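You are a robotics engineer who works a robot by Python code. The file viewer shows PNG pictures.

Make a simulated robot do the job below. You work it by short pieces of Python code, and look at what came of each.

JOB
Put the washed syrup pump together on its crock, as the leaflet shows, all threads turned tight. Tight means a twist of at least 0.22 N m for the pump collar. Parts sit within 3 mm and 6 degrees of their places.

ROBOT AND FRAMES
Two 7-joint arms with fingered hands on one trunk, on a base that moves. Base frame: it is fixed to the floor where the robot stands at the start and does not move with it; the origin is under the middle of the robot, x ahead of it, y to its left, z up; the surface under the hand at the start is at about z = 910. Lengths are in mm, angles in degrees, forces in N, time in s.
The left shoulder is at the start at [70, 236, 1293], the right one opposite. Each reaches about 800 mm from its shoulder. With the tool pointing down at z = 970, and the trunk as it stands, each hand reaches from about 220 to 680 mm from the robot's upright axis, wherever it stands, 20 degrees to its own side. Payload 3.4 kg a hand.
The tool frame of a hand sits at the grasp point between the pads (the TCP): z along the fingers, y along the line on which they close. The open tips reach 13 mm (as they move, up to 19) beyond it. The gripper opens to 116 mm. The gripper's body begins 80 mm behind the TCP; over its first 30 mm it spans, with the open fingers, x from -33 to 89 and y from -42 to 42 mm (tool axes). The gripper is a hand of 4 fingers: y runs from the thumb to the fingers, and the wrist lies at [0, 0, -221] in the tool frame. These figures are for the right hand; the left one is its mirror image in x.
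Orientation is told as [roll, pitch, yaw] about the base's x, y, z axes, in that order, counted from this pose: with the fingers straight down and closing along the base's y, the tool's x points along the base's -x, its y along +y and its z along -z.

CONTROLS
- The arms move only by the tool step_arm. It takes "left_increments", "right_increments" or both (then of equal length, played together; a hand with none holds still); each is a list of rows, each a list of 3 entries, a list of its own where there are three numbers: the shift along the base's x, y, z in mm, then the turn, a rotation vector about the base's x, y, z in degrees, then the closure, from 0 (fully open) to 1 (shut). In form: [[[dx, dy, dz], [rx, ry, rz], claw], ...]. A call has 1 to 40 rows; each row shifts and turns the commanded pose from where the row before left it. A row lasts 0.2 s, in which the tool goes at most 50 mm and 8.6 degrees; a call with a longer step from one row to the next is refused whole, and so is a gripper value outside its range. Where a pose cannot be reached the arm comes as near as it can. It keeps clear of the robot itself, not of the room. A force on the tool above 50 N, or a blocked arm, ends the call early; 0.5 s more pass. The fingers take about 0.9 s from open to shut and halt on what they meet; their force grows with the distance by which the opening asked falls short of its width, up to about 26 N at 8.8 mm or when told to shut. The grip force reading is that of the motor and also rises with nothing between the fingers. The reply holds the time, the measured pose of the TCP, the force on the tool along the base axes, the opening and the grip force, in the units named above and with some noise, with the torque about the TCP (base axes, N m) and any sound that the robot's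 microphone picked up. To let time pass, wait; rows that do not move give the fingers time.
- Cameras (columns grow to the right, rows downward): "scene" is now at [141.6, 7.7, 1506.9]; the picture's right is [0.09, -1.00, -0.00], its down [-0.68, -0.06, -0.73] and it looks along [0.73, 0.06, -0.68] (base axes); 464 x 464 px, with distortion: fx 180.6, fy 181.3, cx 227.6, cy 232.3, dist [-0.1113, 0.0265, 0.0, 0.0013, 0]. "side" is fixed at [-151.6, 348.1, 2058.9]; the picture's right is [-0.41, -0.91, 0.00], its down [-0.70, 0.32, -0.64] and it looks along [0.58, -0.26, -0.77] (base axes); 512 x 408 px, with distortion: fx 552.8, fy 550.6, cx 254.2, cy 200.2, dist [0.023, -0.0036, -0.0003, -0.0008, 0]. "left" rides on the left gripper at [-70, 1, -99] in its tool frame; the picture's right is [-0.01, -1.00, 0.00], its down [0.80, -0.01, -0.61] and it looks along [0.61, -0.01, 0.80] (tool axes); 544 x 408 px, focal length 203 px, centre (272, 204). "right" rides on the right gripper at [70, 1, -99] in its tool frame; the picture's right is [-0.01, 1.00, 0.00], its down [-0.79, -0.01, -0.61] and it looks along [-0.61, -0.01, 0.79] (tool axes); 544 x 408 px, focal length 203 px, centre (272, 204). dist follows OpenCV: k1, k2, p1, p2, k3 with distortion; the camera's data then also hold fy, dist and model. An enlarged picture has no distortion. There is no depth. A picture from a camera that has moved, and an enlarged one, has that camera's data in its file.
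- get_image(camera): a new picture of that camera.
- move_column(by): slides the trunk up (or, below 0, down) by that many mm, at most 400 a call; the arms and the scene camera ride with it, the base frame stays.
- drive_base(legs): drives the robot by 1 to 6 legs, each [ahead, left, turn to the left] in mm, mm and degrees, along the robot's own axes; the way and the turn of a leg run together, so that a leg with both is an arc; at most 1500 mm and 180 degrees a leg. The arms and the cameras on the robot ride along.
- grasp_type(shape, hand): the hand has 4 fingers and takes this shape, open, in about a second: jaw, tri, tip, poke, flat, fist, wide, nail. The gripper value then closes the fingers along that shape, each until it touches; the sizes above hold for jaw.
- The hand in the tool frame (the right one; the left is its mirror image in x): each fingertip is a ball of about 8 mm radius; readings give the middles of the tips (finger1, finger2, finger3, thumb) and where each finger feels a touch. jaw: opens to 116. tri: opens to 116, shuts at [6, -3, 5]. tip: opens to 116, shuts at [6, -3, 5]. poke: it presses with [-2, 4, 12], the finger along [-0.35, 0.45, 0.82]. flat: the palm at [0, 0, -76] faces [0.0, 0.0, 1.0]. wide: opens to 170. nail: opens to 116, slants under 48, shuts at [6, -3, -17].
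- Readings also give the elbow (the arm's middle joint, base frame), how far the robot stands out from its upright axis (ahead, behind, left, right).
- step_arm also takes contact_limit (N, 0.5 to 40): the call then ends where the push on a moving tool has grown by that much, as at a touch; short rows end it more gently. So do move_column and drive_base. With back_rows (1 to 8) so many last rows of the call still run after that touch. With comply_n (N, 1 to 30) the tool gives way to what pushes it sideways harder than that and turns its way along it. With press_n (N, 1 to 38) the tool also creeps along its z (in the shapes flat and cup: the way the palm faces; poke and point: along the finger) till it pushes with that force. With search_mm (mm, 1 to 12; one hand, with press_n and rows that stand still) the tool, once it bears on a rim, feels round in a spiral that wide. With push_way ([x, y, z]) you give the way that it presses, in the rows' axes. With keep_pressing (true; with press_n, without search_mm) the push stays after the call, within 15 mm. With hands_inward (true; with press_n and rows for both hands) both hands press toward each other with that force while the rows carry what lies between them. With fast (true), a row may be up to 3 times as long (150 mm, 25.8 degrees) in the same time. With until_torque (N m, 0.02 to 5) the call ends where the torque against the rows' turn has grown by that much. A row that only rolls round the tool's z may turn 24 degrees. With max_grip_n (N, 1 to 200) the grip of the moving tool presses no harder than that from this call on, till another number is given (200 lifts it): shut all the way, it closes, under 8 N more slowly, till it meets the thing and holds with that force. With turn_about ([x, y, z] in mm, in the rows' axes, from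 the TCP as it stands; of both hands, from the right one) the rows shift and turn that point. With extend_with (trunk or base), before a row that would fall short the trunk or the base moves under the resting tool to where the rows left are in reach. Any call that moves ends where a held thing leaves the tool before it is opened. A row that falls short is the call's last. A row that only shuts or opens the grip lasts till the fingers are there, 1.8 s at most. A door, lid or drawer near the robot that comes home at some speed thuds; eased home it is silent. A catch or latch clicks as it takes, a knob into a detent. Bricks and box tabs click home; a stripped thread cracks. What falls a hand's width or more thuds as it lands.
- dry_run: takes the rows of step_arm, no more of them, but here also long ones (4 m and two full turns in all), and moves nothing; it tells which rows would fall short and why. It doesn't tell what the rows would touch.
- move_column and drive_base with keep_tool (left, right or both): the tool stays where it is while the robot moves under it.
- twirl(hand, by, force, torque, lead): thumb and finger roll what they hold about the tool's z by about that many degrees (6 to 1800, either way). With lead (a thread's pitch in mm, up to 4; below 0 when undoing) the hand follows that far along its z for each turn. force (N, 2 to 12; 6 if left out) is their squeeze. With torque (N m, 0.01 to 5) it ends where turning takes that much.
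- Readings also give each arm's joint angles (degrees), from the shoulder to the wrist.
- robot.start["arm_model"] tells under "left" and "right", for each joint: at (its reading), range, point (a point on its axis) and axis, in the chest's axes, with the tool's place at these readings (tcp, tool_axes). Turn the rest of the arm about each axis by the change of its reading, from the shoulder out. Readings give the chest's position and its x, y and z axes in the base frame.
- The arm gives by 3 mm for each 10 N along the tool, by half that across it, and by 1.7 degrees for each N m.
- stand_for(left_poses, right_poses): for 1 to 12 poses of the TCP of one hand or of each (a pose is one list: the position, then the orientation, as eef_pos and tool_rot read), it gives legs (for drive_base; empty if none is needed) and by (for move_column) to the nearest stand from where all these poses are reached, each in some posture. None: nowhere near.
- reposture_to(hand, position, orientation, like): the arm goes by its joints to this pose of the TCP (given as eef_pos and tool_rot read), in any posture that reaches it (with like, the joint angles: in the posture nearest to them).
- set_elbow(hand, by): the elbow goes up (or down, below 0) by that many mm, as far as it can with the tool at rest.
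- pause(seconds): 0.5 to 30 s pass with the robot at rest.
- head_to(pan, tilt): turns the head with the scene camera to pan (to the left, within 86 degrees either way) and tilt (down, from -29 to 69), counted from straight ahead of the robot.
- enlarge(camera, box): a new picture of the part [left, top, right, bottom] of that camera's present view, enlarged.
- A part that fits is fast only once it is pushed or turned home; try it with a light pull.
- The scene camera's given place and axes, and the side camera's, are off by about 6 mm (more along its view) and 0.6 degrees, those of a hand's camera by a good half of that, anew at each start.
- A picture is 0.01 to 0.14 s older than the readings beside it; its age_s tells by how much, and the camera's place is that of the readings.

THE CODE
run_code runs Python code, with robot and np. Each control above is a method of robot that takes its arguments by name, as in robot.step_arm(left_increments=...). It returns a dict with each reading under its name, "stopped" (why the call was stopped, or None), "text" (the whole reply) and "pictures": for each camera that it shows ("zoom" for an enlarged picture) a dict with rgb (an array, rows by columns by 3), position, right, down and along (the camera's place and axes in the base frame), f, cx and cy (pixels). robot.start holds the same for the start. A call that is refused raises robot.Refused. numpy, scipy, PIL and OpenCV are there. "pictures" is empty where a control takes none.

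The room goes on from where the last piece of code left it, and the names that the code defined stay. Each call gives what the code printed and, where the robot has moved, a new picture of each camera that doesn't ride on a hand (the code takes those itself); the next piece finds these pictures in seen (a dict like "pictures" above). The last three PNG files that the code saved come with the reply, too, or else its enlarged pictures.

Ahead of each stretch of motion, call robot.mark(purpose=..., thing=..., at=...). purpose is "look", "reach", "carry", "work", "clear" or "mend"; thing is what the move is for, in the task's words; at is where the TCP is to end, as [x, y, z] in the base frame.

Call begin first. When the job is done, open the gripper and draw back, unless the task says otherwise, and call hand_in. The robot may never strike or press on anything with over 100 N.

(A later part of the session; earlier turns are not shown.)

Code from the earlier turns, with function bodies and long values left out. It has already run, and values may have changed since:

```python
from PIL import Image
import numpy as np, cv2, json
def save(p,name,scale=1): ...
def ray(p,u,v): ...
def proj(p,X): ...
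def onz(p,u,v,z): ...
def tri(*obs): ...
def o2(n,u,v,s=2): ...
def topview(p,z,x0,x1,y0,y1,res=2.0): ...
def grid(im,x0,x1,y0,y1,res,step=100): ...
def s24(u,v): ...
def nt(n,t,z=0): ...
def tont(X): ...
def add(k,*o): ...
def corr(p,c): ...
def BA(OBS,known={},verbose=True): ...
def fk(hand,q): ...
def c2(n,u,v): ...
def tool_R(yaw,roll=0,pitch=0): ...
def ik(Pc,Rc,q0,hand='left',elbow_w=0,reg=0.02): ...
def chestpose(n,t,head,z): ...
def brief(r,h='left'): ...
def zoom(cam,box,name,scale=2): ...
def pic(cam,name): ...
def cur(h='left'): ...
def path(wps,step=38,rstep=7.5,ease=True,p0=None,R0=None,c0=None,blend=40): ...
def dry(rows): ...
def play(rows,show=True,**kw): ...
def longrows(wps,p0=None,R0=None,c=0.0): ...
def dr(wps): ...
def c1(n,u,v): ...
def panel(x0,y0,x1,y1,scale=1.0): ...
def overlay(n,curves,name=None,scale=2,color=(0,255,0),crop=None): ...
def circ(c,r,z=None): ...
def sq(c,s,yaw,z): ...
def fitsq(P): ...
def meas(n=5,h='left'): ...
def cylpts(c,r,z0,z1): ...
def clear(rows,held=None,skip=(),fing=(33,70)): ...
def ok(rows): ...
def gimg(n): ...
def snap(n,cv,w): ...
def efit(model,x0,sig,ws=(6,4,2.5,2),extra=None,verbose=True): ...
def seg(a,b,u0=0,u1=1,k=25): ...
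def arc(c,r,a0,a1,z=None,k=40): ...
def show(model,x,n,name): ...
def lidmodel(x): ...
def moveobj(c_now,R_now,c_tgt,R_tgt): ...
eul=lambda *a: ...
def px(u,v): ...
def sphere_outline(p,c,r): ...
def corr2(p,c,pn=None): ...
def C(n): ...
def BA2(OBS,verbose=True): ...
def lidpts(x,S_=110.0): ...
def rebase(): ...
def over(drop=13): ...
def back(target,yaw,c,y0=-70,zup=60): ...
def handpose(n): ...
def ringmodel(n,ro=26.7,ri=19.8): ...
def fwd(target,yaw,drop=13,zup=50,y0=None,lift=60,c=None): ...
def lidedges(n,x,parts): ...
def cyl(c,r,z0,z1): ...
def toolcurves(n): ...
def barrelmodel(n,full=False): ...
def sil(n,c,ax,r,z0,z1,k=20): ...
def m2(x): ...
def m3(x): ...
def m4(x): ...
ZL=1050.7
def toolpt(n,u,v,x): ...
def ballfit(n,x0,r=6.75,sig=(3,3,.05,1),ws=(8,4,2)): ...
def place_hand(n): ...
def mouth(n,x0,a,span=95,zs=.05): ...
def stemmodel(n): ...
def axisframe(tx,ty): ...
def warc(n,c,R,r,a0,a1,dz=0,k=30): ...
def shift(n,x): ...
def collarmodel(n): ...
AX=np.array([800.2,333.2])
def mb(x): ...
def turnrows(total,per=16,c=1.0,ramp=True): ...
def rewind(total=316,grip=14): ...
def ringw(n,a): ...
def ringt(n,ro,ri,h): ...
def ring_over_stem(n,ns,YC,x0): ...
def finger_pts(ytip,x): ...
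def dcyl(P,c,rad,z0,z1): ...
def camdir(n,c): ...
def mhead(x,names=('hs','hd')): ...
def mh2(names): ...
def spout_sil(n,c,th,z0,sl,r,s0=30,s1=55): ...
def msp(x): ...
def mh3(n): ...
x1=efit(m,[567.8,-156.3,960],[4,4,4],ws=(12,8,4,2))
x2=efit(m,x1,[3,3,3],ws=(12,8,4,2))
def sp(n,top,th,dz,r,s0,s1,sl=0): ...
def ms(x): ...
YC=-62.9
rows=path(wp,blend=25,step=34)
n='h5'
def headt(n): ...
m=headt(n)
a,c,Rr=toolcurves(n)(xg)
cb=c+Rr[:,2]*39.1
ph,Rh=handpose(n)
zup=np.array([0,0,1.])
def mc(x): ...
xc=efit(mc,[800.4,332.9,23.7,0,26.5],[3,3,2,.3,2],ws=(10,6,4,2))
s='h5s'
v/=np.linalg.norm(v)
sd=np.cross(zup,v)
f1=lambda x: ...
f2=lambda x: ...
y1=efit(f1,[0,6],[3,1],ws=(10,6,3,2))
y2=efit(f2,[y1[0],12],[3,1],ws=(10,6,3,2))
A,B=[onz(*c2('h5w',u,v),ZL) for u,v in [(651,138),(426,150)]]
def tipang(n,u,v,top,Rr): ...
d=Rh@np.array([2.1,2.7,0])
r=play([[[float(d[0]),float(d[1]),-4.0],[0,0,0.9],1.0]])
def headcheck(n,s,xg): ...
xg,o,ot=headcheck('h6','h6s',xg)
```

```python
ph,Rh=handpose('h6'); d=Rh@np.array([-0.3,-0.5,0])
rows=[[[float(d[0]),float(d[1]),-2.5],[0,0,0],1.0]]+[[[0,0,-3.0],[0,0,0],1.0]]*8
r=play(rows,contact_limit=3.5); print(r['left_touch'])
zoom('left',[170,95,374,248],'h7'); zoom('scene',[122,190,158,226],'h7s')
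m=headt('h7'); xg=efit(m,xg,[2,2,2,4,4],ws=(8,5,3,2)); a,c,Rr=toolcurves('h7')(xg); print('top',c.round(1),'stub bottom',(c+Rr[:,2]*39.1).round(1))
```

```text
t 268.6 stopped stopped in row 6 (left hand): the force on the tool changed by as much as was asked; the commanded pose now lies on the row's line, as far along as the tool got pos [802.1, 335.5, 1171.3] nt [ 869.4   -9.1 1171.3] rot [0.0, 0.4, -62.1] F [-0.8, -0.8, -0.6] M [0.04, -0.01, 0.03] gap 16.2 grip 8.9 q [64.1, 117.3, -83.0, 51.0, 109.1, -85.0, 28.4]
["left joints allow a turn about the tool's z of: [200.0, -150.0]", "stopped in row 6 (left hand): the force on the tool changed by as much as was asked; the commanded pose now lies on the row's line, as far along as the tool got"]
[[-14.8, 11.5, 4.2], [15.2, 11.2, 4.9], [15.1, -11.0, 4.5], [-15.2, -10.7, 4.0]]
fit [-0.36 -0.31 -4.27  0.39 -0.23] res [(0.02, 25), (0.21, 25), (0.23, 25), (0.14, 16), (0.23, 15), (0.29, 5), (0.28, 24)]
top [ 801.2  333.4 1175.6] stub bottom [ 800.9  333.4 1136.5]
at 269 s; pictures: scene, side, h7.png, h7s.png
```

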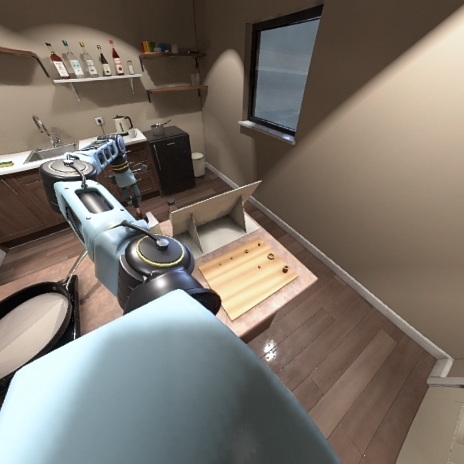

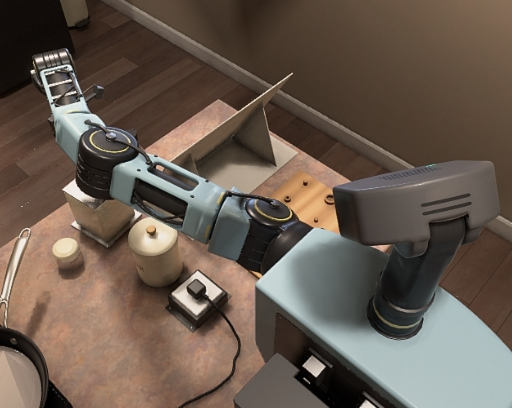

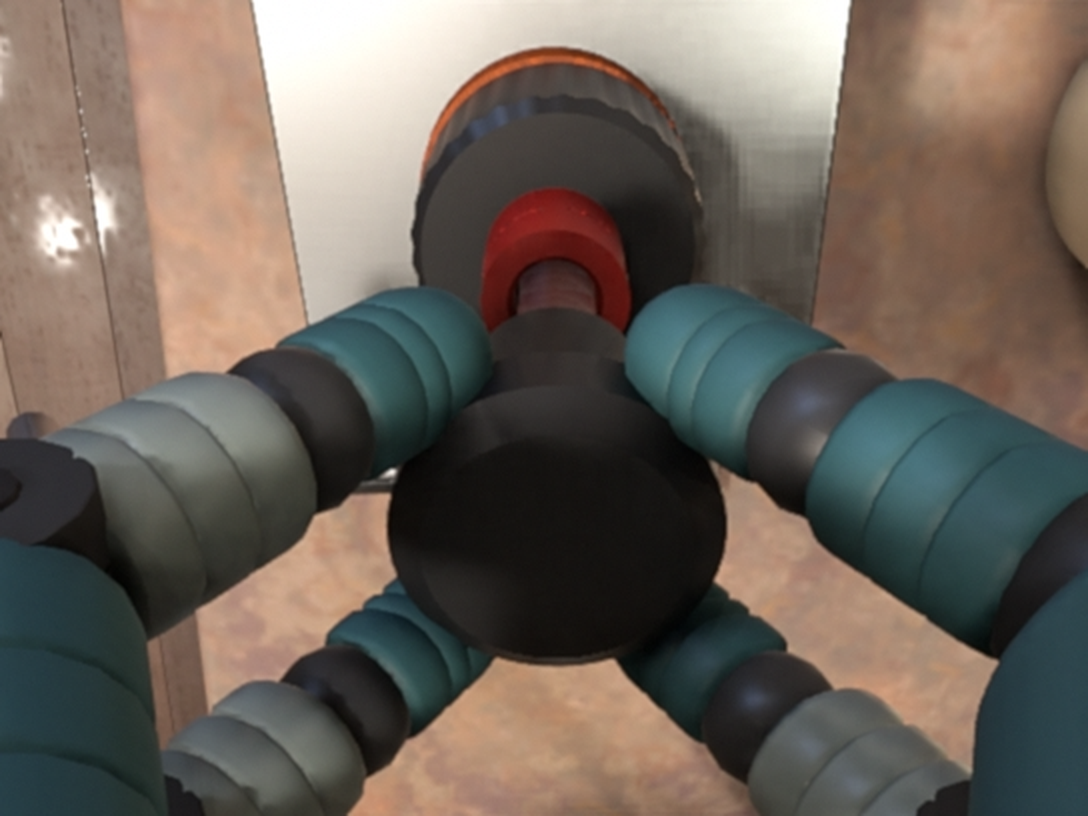

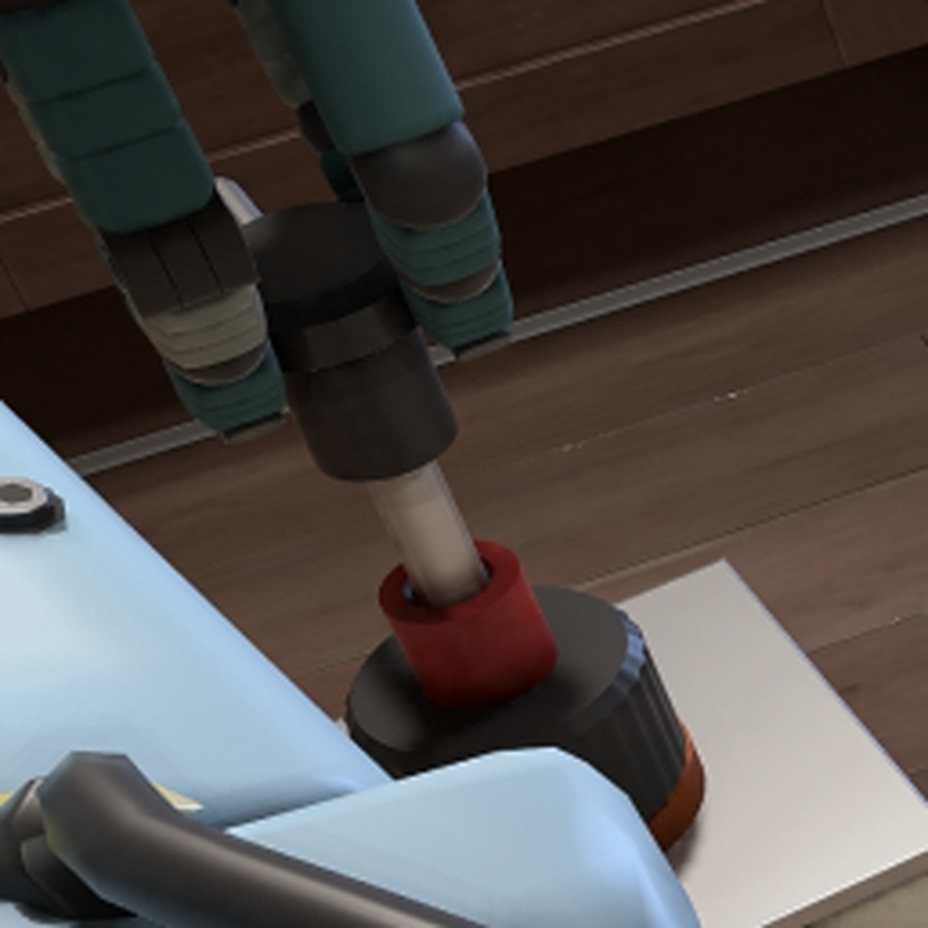

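```python
robot.mark(purpose='work',thing='pump head',at=[801.0,334.0,1158.5])
r=play([[[0,0,0],[0,0,0],1.0]]*9,press_n=10,max_grip_n=16); print(r['left_touch'],r['left_fingertips'])
zoom('left',[170,95,374,248],'h8'); zoom('scene',[122,190,158,226],'h8s')
m=headt('h8'); xg=efit(m,xg,[2,2,2,4,4],ws=(8,5,3,2)); a,c,Rr=toolcurves('h8')(xg); print('top',c.round(1),'stub bottom',(c+Rr[:,2]*39.1).round(1))
```

```text
t 271.3 stopped None pos [800.4, 335.0, 1167.6] nt [ 867.6   -8.9 1167.6] rot [0.1, 0.3, -61.9] F [0.5, 0.7, 8.8] M [0.04, 0.01, 0.02] gap 17.7 grip 16.1 q [64.7, 117.0, -84.3, 50.7, 109.3, -84.3, 28.2]
["left joints allow a turn about the tool's z of: [200.0, -150.0]"]
[[-15.5, 11.1, 2.9], [14.6, 10.0, 3.9], [15.0, -9.8, 4.0], [-15.1, -11.3, 3.6]] [[-19.6, 14.4, 1.8], [19.1, 13.6, 3.8], [18.6, -14.0, 3.5], [-18.9, -13.6, 2.9]]
fit [-0.2  -0.18 -5.34  0.69 -0.76] res [(0.0, 25), (0.21, 25), (0.24, 25), (0.23, 15), (0.24, 13), (0.51, 6), (0.2, 21)]
top [ 801.3  333.3 1172.8] stub bottom [ 801.   332.9 1133.7]
at 271 s; pictures: scene, side, h8.png, h8s.png
```

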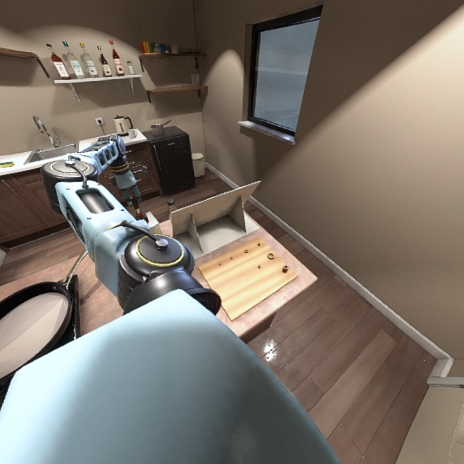

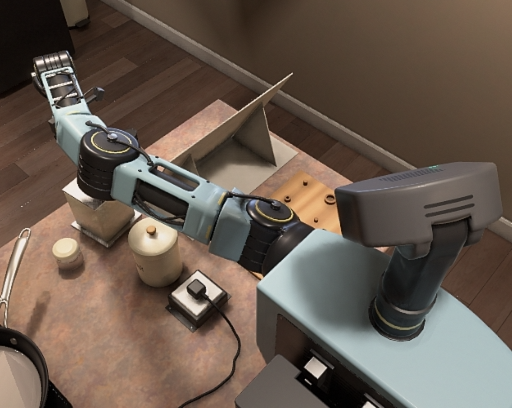

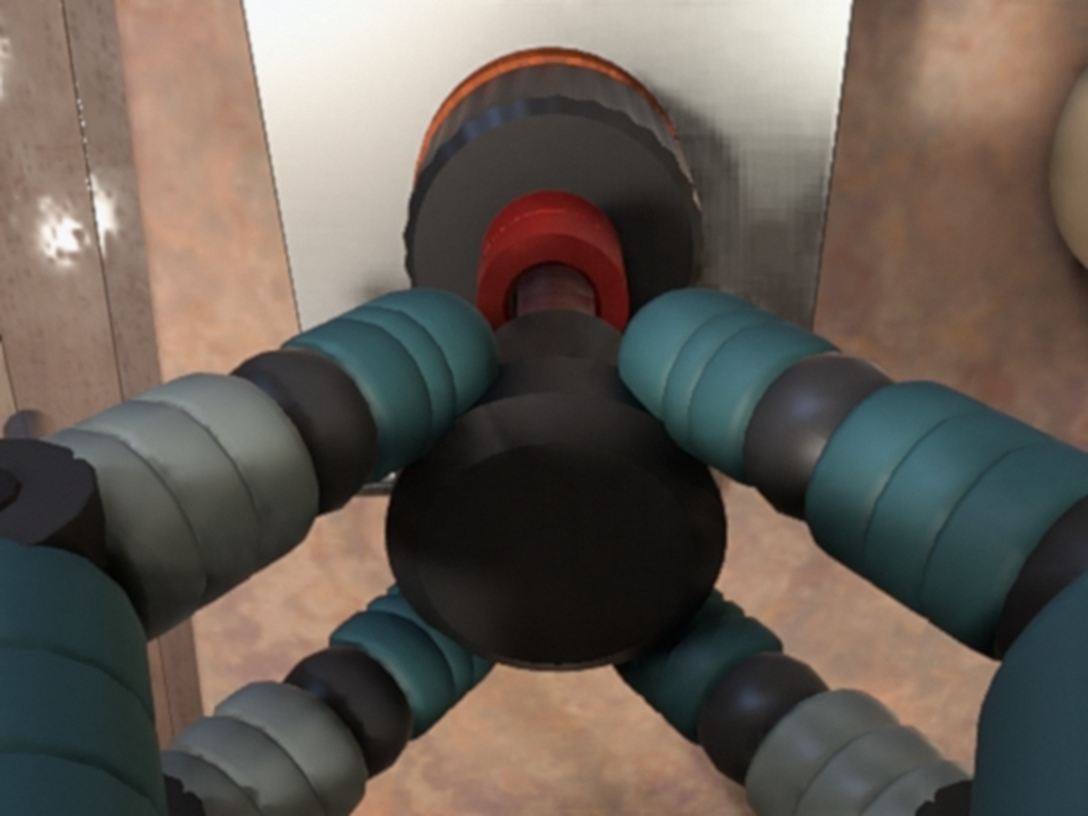

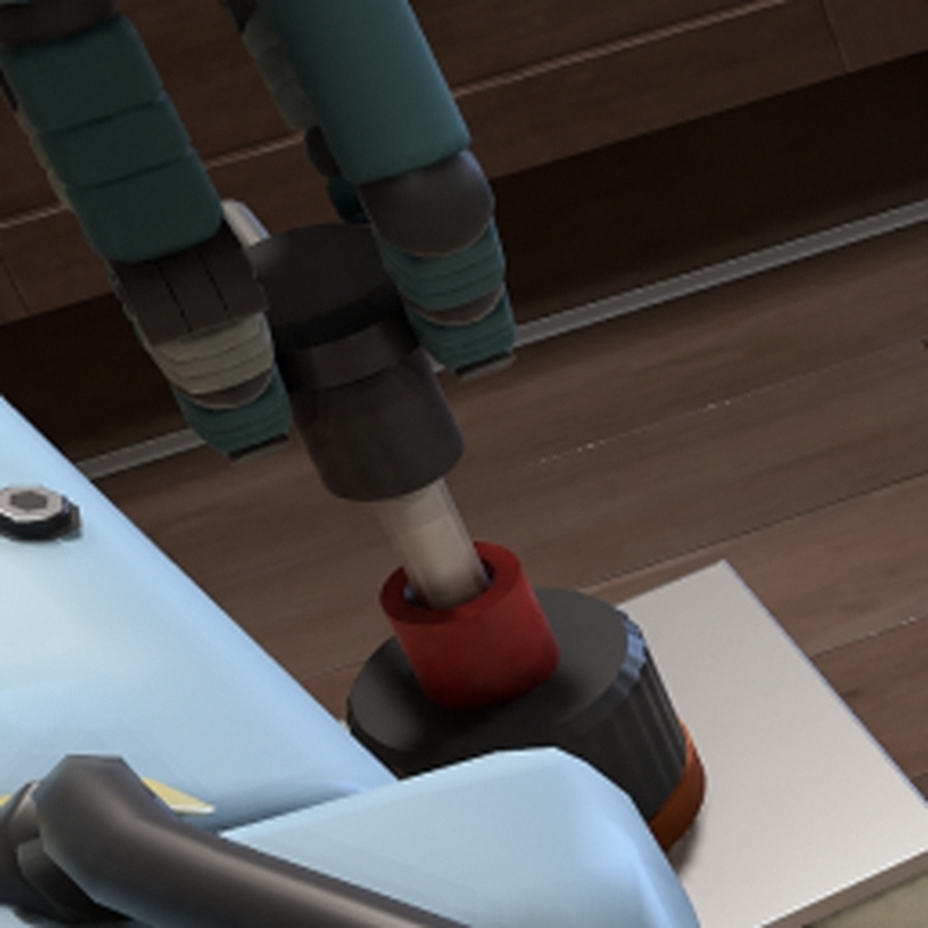

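```python
im=Image.open('leaf3.png').convert('RGB').crop((220,50,500,450)).resize((840,1200),Image.LANCZOS)
a=np.array(im).astype(float); a=(255*(a/255)**0.7).astype(np.uint8)
for y in range(0,1200,60):
    cv2.line(a,(0,y),(25,y),(255,0,0),1); cv2.putText(a,str(50+y//3),(28,y+4),cv2.FONT_HERSHEY_SIMPLEX,.45,(255,0,0),1)
Image.fromarray(a).save('v0.png')
g=np.array(Image.open('leaf3.png').convert('RGB')).astype(float)
col=g[60:440,361:367].mean(1)
print([(60+i,int(c[0]),int(c[1])) for i,c in enumerate(col)][::2])
```

```text
[(60, 230, 220), (62, 230, 220), (64, 231, 220), (66, 232, 222), (68, 234, 224), (70, 231, 221), (72, 215, 206), (74, 185, 177), (76, 141, 133), (78, 87, 81), (80, 54, 50), (82, 50, 46), (84, 57, 53), (86, 58, 54), (88, 57, 53), (90, 57, 53), (92, 56, 52), (94, 56, 52), (96, 57, 54), (98, 57, 53), (100, 57, 54), (102, 56, 54), (104, 57, 54), (106, 57, 54), (108, 56, 53), (110, 56, 54), (112, 57, 54), (114, 56, 53), (116, 54, 51), (118, 59, 54), (120, 86, 80), (122, 116, 110), (124, 124, 118), (126, 102, 97), (128, 71, 66), (130, 53, 49), (132, 76, 71), (134, 114, 108), (136, 132, 125), (138, 116, 110), (140, 84, 79), (142, 60, 57), (144, 53, 51), (146, 53, 51), (148, 54, 52), (150, 55, 52), (152, 56, 53), (154, 55, 52), (156, 56, 52), (158, 55, 52), (160, 55, 52), (162, 54, 52), (164, 54, 52), (166, 55, 52), (168, 55, 51), (170, 55, 51), (172, 55, 51), (174, 56, 52), (176, 56, 52), (178, 55, 51), (180, 55, 51), (182, 55, 51), (184, 55, 52), (186, 55, 52), (188, 54, 51), (190, 54, 52), (192, 55, 52), (194, 55, 52), (196, 55, 52), (198, 55, 51), (200, 54, 51), (202, 54, 51), (204, 54, 51), (206, 53, 50), (208, 57, 53), (210, 77, 72), (212, 108, 102), (214, 137, 130), (216, 150, 141), (218, 145, 136), (220, 135, 126), (222, 131, 122), (224, 132, 124),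 (226, 133, 126), (228, 133, 125), (230, 133, 126), (232, 133, 126), (234, 132, 126), (236, 133, 125), (238, 132, 124), (240, 132, 124), (242, 132, 124), (244, 132, 124), (246, 133, 125), (248, 132, 125), (250, 132, 124), (252, 133, 125), (254, 136, 128), (256, 135, 127), (258, 125, 117), (260, 109, 99), (262, 95, 79), (264, 87, 64), (266, 82, 55), (268, 80, 50), (270, 84, 48), (272, 95, 51), (274, 106, 52), (276, 116, 53), (278, 121, 53), (280, 122, 53), (282, 122, 52), (284, 123, 53), (286, 123, 54), (288, 120, 54), (290, 113, 54), (292, 101, 51), (294, 90, 47), (296, 87, 46), (298, 98, 50), (300, 113, 54), (302, 122, 55), (304, 123, 53), (306, 123, 52), (308, 122, 51), (310, 122, 52), (312, 119, 53), (314, 111, 53), (316, 100, 52), (318, 85, 52), (320, 71, 50), (322, 60, 50), (324, 56, 52), (326, 54, 52), (328, 55, 52), (330, 52, 49), (332, 58, 53), (334, 82, 76), (336, 117, 110), (338, 137, 129), (340, 126, 118), (342, 93, 86), (344, 72, 66), (346, 77, 71), (348, 82, 76), (350, 75, 70), (352, 63, 59), (354, 56, 52), (356, 55, 51), (358, 55, 51), (360, 55, 50), (362, 54, 50), (364, 55, 50), (366, 55, 51), (368, 55, 51), (370, 55, 51), (372, 55, 52), (374, 55, 51), (376, 55, 51), (378, 55, 51), (380, 55, 51), (382, 55, 51), (384, 54, 51), (386, 54, 51), (388, 55, 52), (390, 55, 52), (392, 55, 51), (394, 55, 51), (396, 55, 51), (398, 54, 49), (400, 55, 50), (402, 65, 61), (404, 88, 84), (406, 113, 107), (408, 123, 113), (410, 112, 95), (412, 98, 69), (414, 105, 59), (416, 128, 68), (418, 143, 73), (420, 147, 72), (422, 147, 74), (424, 140, 72), (426, 121, 65), (428, 100, 57), (430, 98, 70), (432, 122, 106), (434, 153, 142), (436, 169, 159), (438, 170, 161)]
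at 271 s; pictures: v0.png
```

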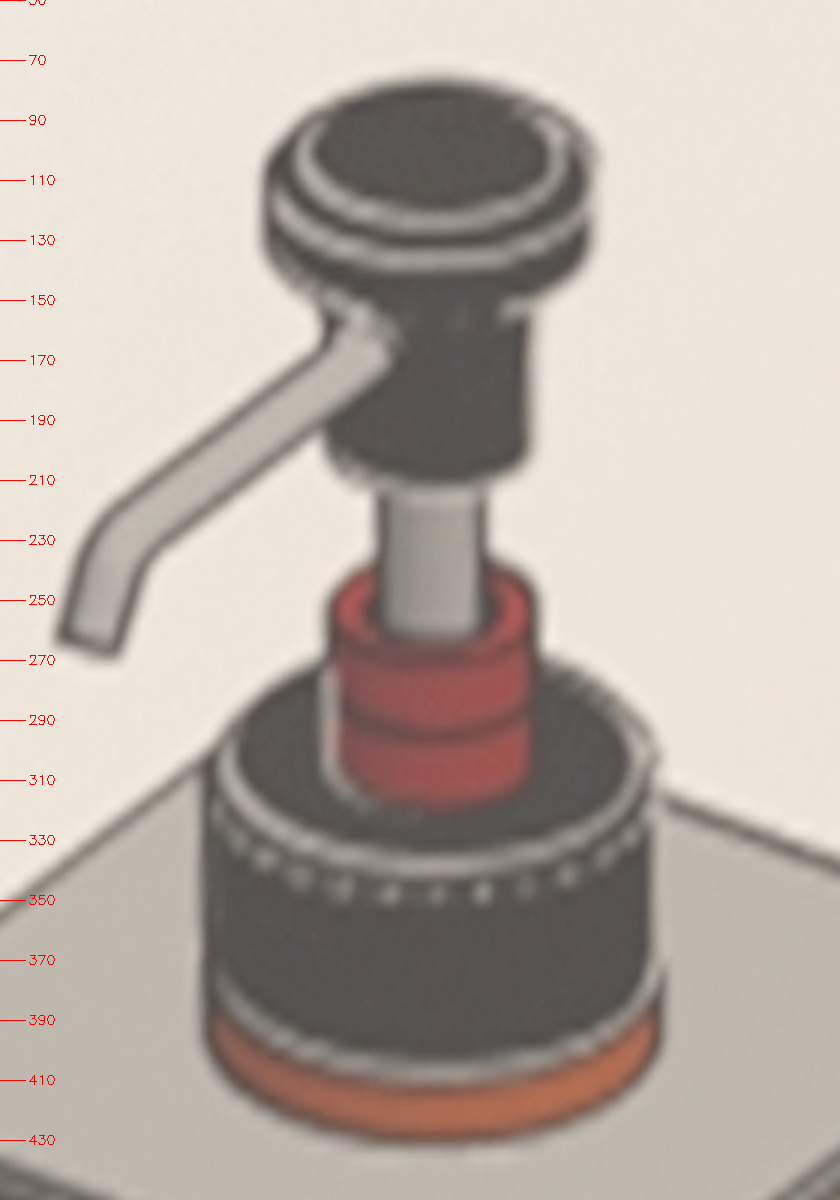

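```python
r=play([[[0,0,0],[0,0,0],1.0]]*9,press_n=17,max_grip_n=26); print(r['left_touch'],r['left_fingertips'])
zoom('left',[170,95,374,248],'h9'); zoom('scene',[122,190,158,226],'h9s')
m=headt('h9'); xg=efit(m,xg,[2,2,2,4,4],ws=(8,5,3,2)); a,c,Rr=toolcurves('h9')(xg); print('top',c.round(1),'stub bottom',(c+Rr[:,2]*39.1).round(1))
```

```text
t 274.2 stopped stopped in row 9 (left hand): the held thing left the tool; the commanded pose is now the measured one pos [800.9, 335.0, 1147.2] nt [ 868.1   -9.1 1147.2] rot [0.1, 0.3, -62.1] F [0.2, -0.4, -2.1] M [0.02, 0.03, -0.01] gap 8.1 grip 25.9 q [66.5, 116.8, -88.0, 51.8, 110.0, -81.6, 28.5]
["left joints allow a turn about the tool's z of: [200.0, -150.0]", 'stopped in row 9 (left hand): the held thing left the tool; the commanded pose is now the measured one']
[[-14.7, 10.5, -15.8], None, [14.3, -12.0, -16.1], [-12.3, -15.2, -16.5]] [[-18.7, 3.0, 1.4], [19.3, 6.3, 1.8], [18.1, -2.9, 2.3], [-17.5, -6.8, 1.2]]
fit [ -3.34  -1.42 -10.45  -3.18  -1.57] res [None, (0.5, 16), (0.52, 5), (1.43, 2), (0.22, 16), (1.52, 1), (0.5, 8)]
top [ 801.9  330.5 1159.9] stub bottom [ 804.3  330.6 1120.9]
at 274 s; pictures: scene, side, h9.png, h9s.png
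```

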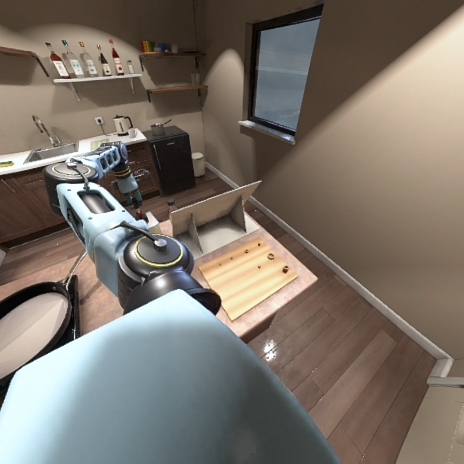

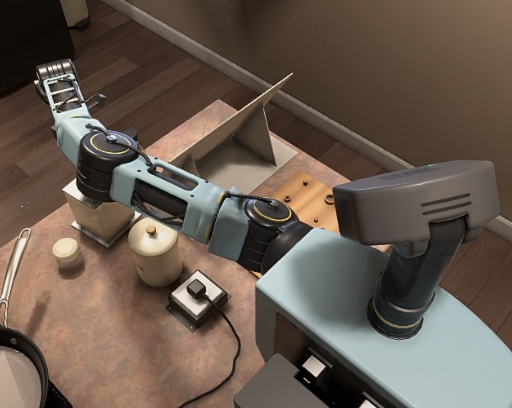

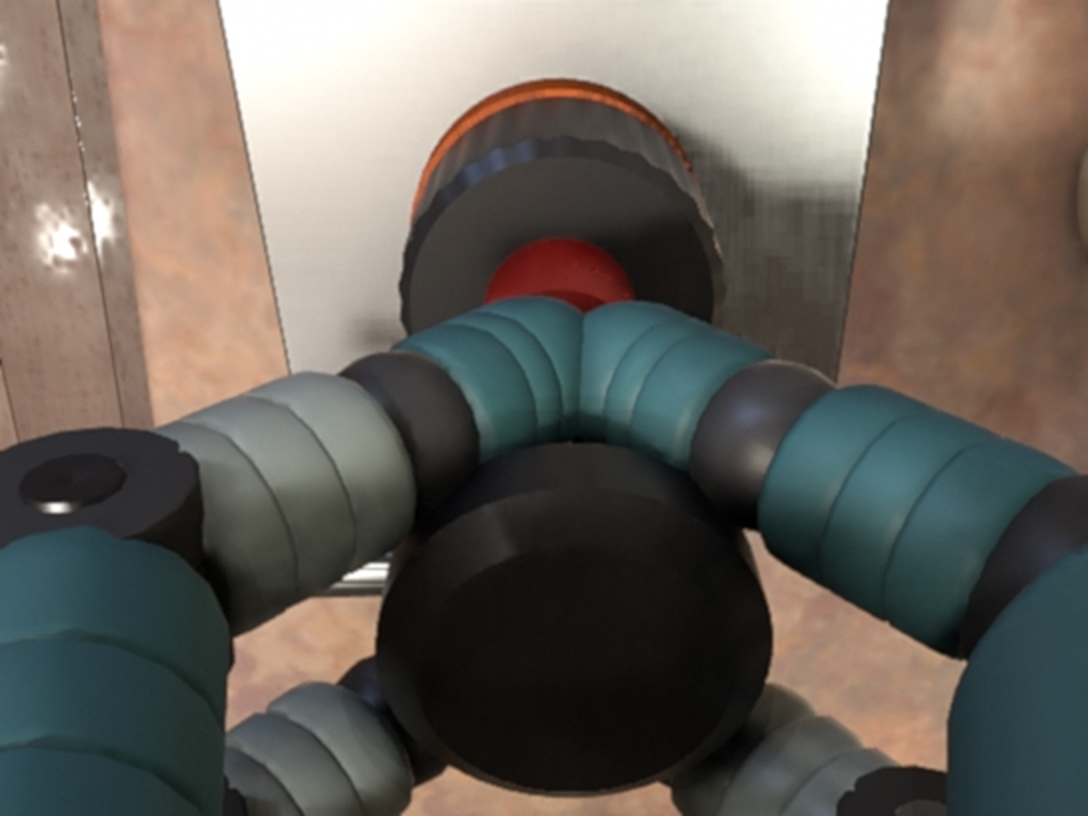

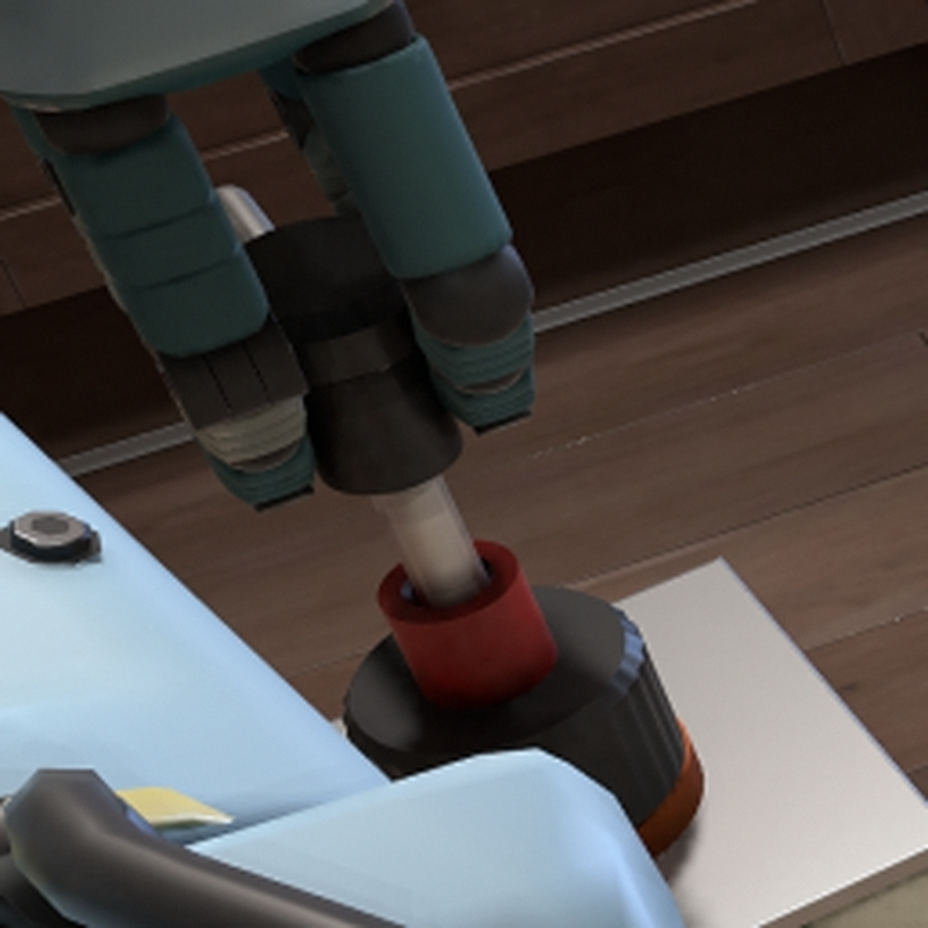

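```python
for a,b in [('leaf0.png','v0.png'),('leaf1.png','v1.png'),('leaf2.png','v2.png')]:
    im=Image.open(a); print(im.size); im.save(b)
print(r['text'])
```

```text
(2000, 540)
(2000, 420)
(2000, 490)
time: 274.2
left_eef_pos: [800.9, 335.0, 1147.2]
left_tool_rot: [0.1, 0.3, -62.1]
left_contact_force: [0.2, -0.4, -2.1]
left_mean force: [0.59, -0.55, 5.2]
left_moment: [0.02, 0.03, -0.01]
left_finger_gap: 8.1
left_grasp_force: 25.9
left_shape: jaw
left_fingertips: [[-18.7, 3.0, 1.4], [19.3, 6.3, 1.8], [18.1, -2.9, 2.3], [-17.5, -6.8, 1.2]]
left_touch: [[-14.7, 10.5, -15.8], -, [14.3, -12.0, -16.1], [-12.3, -15.2, -16.5]]
left_joint angles: [66.5, 116.8, -88.0, 51.8, 110.0, -81.6, 28.5]
left_elbow: [499.3, 310.3, 1407.1]
right_eef_pos: [20.9, -441.4, 1283.9]
right_tool_rot: [0.0, 0.1, -66.9]
right_contact_force: [-1.2, 0.2, 0.3]
right_mean force: [-0.04, 0.15, 0.06]
right_moment: [-0.01, 0.01, 0.03]
right_finger_gap: 115.8
right_grasp_force: 0.0
right_shape: jaw
right_fingertips: [[19.4, 65.7, 4.8], [-19.2, 65.4, 5.2], [-18.8, -66.0, 4.9], [19.4, -65.8, 4.8]]
right_joint angles: [-31.2, 146.4, 32.7, 93.8, -44.0, 76.8, 120.0]
right_elbow: [-207.1, -242.6, 1556.7]
left joints allow a turn about the tool's z of: [200.0, -150.0]
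trunk travel left (down, up): [-872.0, 68.0]
robot x, y, heading: [50.9, 92.2, -66.7]
stands out: [534.0, 263.0, 834.0, 448.0]
chest position: [53.6, 99.0, 1365.1]
chest axes: [[0.3932, -0.9194, -0.0013], [0.9194, 0.3932, -0.002], [0.0023, -0.0004, 1.0]]
head pan, tilt: [57.9, 44.9]
stopped in row 9 (left hand): the held thing left the tool; the commanded pose is now the measured one
at 274 s; pictures: v0.png, v1.png, v2.png
```

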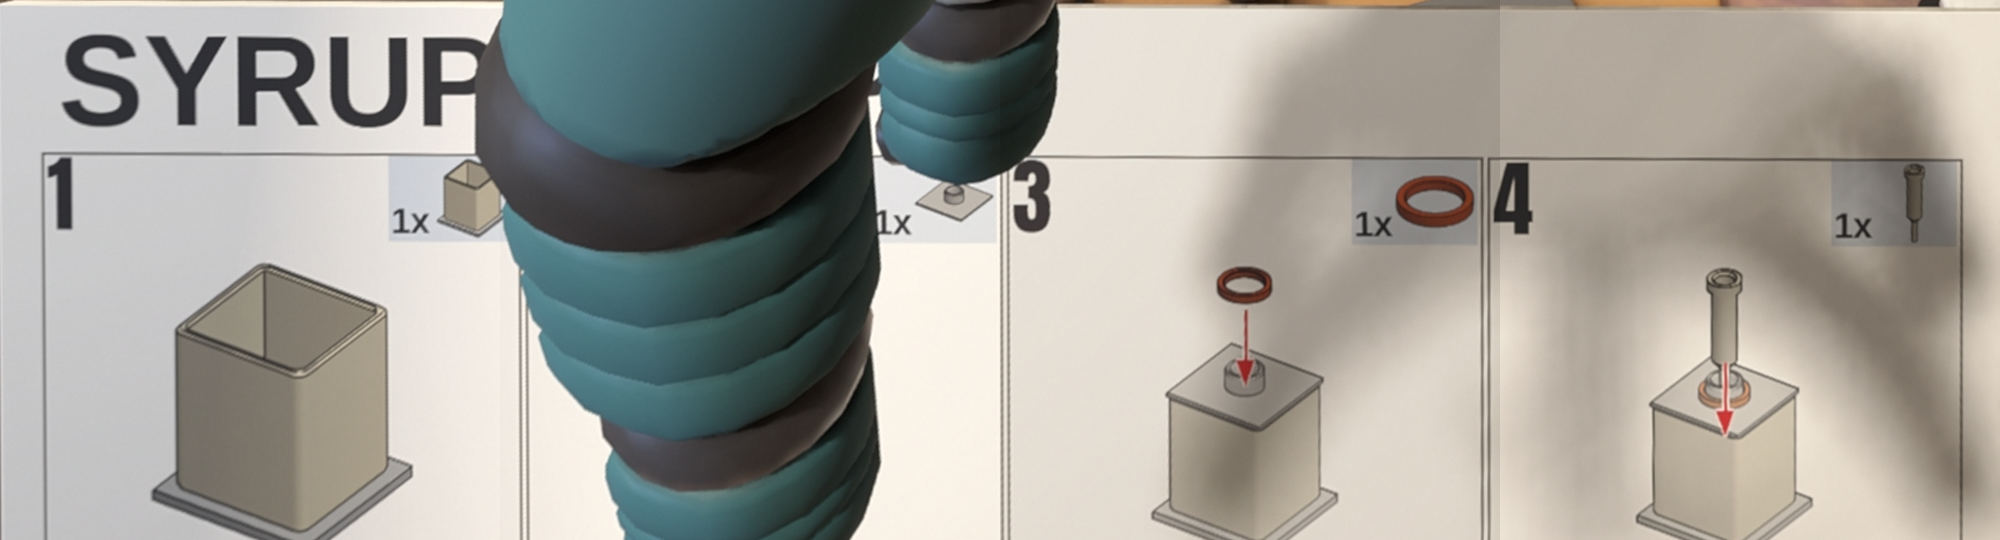

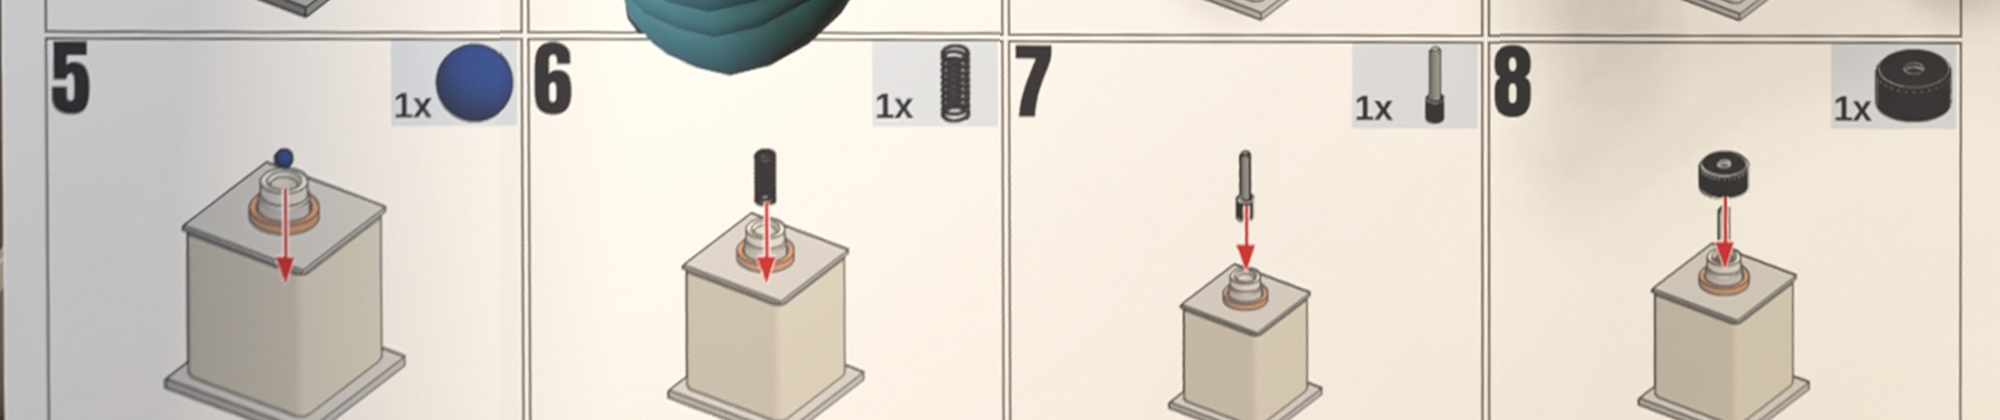

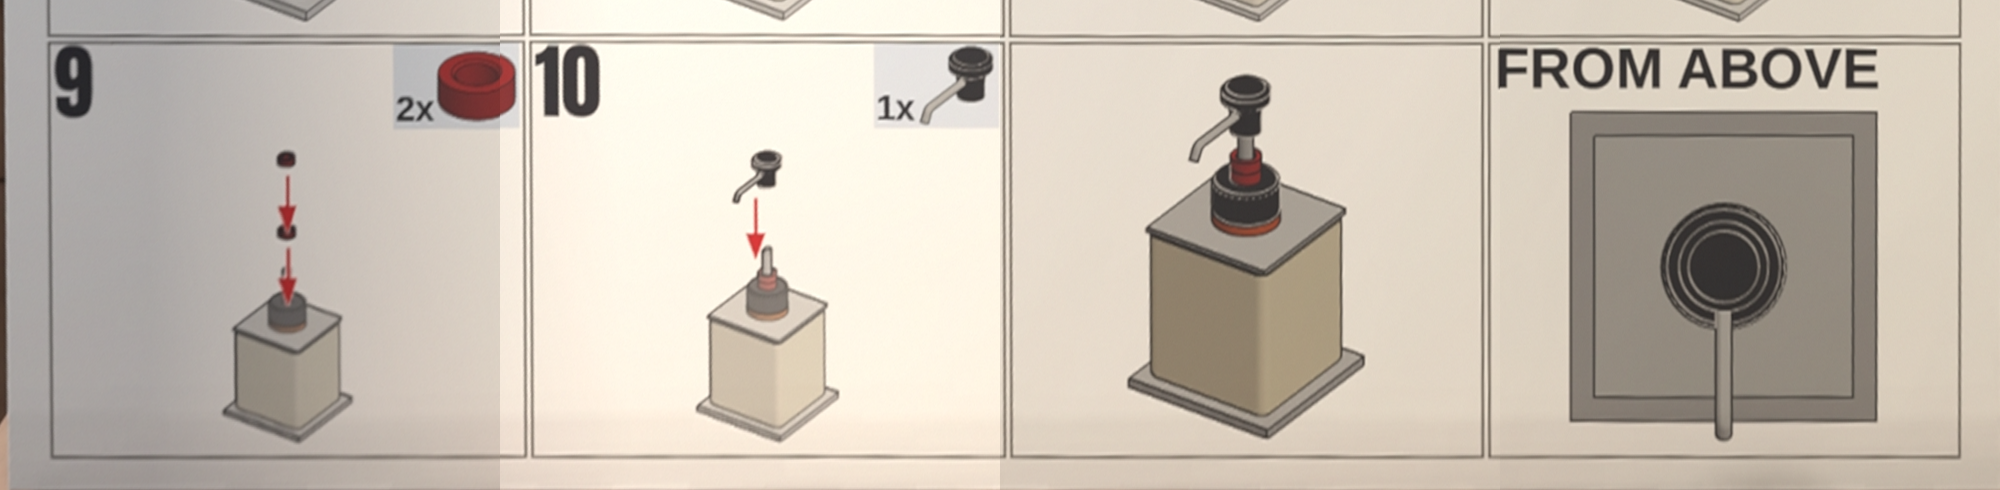

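```python
robot.mark(purpose='mend',thing='pump head',at=[801.0,334.0,1203.0])
rebase()
r=play([[[0,0,0],[0,0,0],0.55]])
if not r['stopped']:
    r=play([[[0,0,14],[0,0,0],0.55],[[0,0,28],[0,0,0],0.55],[[0,0,14],[0,0,0],0.55]])
zoom('left',[170,95,374,248],'h10'); zoom('scene',[122,190,158,226],'h10s')
```

```text
t 275.5 stopped None pos [801.2, 334.4, 1148.6] nt [ 868.1   -9.8 1148.6] rot [0.1, 0.3, -62.1] F [0.0, -0.4, -0.6] M [0.02, 0.01, -0.01] gap 51.8 grip 0.0 q [66.4, 116.7, -87.9, 51.5, 110.0, -81.8, 28.4]
["left joints allow a turn about the tool's z of: [200.0, -150.0]"]
t 276.7 stopped None pos [803.6, 335.2, 1205.1] nt [ 870.7  -10.  1205.1] rot [0.1, 0.3, -62.1] F [0.3, -0.3, 0.3] M [-0.04, 0.01, -0.01] gap 51.3 grip 0.0 q [61.0, 117.6, -75.7, 48.9, 107.3, -89.8, 27.8]
["left joints allow a turn about the tool's z of: [200.0, -150.0]"]
at 277 s; pictures: scene, side, h10.png, h10s.png
```

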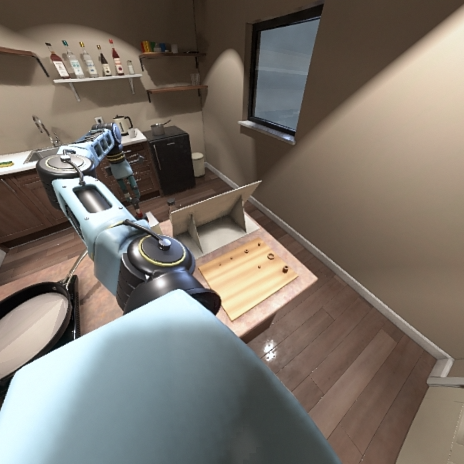

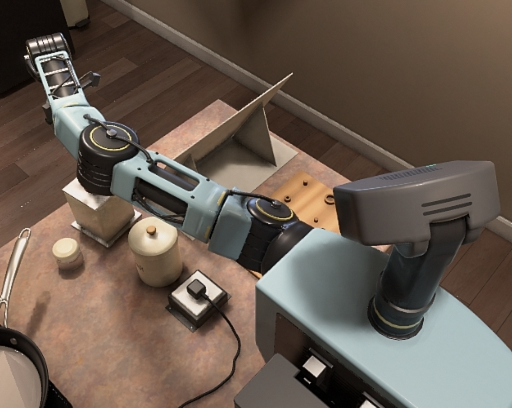

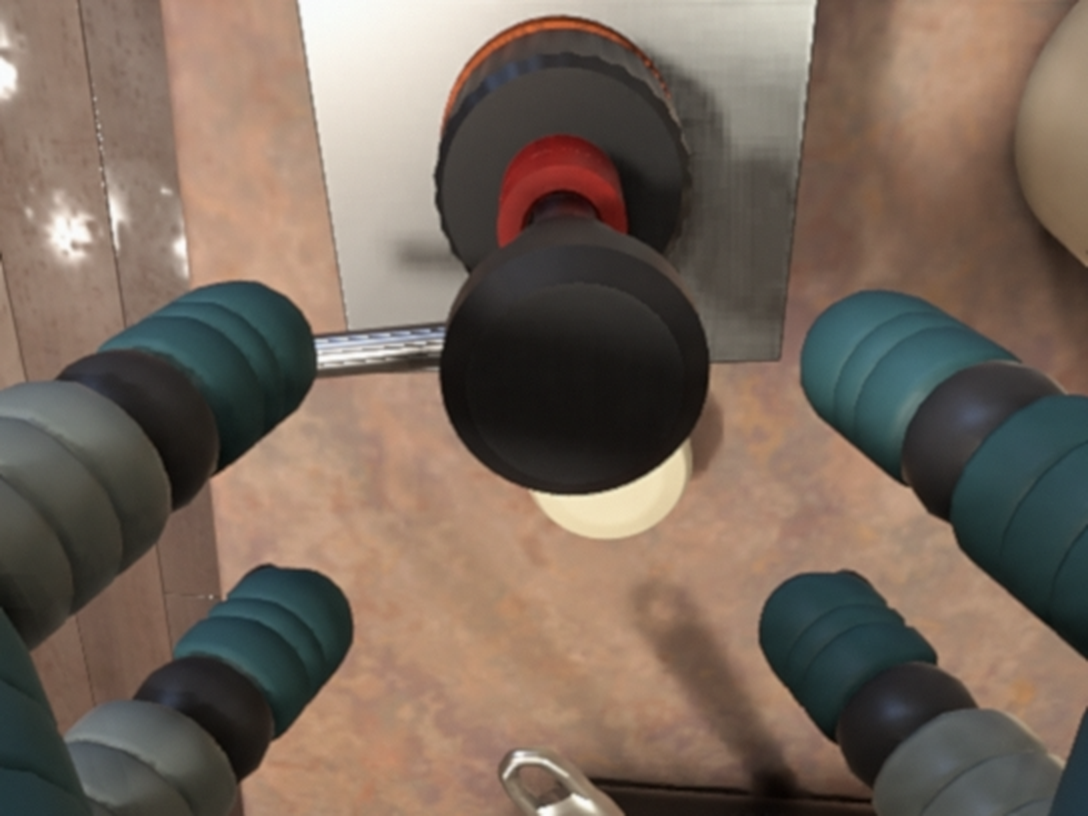

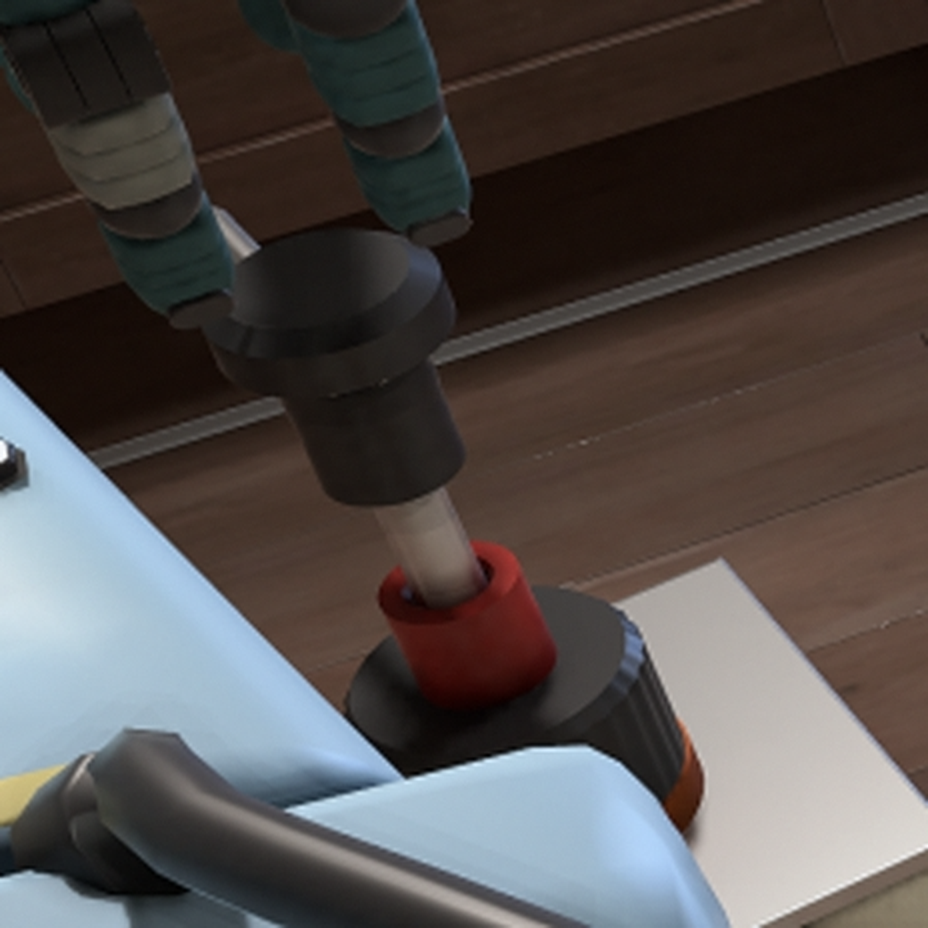

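```python
def gapfit(s,z0=1132,save_=None):
    a=camdir(s,[AX[0],AX[1],1100])
    base=np.array([AX[0],AX[1],0])
    def m(x):
        c1=base+sd*x[0]; c2_=base+sd*x[2]; c3=base+sd*x[4]
        return [(s,arc(c1,12,a-85,a+85,x[1])),(s,arc(c2_,12.05,a-80,a+80,x[3])),(s,arc(c2_,12.05,a+120,a+145,x[3]+19.7,k=10)),(s,arc(c2_,12.05,a-135,a-100,x[3]+19.7,k=10))]
    x=efit(m,[0,z0,0,1084.6,0],[3,5,3,3,1],ws=(12,8,4,2))
    print(s,'stub bottom above collar top',round(x[1]-x[3],1),'-> z',round(1084.6+x[1]-x[3],1))
    if save_: overlay(s,[c for _,c in m(x)],save_)
    return x
for s,z in [('h6s',1145),('h7s',1136.5),('h8s',1133.5),('h9s',1135)]: gapfit(s,z)
gapfit('h10s',1132,'v0.png')
n='h10'
def mh4(x):
    cx,cy,zt=x[:3]; c=np.array([cx,cy,0.]); a=camdir(n,[cx,cy,zt])
    return [(n,arc(c,19,a+85,a+120,zt-3.07)),(n,arc(c,19,a-120,a-85,zt-3.07)),(n,arc(c,19,a+150,a+210,zt-3.07)),(n,arc(c,19,a-50,a+50,zt-3.07)),(n,arc(c,15,a-60,a+60,zt))]+sp(n,x[:3],x[3],19.93,3.28,23,36)
x10=efit(mh4,[801,333.5,1171.5,32],[3,3,4,5],ws=(12,8,4,2)); show(mh4,x10,n,'v1.png')
ph,Rh=handpose(n); print(ph,(Rh.T@(x10[:3]-ph)).round(1))
for pts in [[(298,2),(346,328)],[(817,2),(781,358)]]:
    A,B=[onz(*c2(n,u,v),ZL) for u,v in pts]; d=B-A; print('lid edge',round(np.degrees(np.arctan2(d[1],d[0]))-90,1))
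```

```text
fit [ 6.60000e-01  1.14491e+03 -1.10000e-01  1.08417e+03  0.00000e+00] res [(0.19, 35), (0.28, 37), (0.04, 10), (0.03, 10)]
h6s stub bottom above collar top 60.7 -> z 1145.3
fit [1.10000e-01 1.13606e+03 4.70000e-01 1.08481e+03 0.00000e+00] res [(0.23, 40), (0.26, 34), (0.13, 10), (0.01, 10)]
h7s stub bottom above collar top 51.2 -> z 1135.8
fit [7.40000e-01 1.13218e+03 4.40000e-01 1.08452e+03 0.00000e+00] res [(0.16, 40), (0.25, 36), (0.22, 10), (0.01, 10)]
h8s stub bottom above collar top 47.7 -> z 1132.3
fit [-1.20000e-01  1.13284e+03  3.50000e-01  1.08468e+03  0.00000e+00] res [(0.17, 40), (0.22, 35), (0.03, 10), (0.01, 10)]
h9s stub bottom above collar top 48.2 -> z 1132.8
fit [3.70000e-01 1.13051e+03 3.70000e-01 1.08456e+03 0.00000e+00] res [(0.19, 39), (0.25, 35), (0.03, 10), (0.07, 10)]
h10s stub bottom above collar top 45.9 -> z 1130.5
fit [ 800.59  332.66 1171.08   36.73] res [(0.25, 40), (0.51, 40), (0.52, 40), (0.25, 32), (0.96, 24), (0.95, 19), (1.2, 11)]
[ 802.88343892  334.91797479 1205.06421585] [-1.  -3.2 34. ]
lid edge 30.5
lid edge 31.1
at 277 s; pictures: v0.png, v1.png
```

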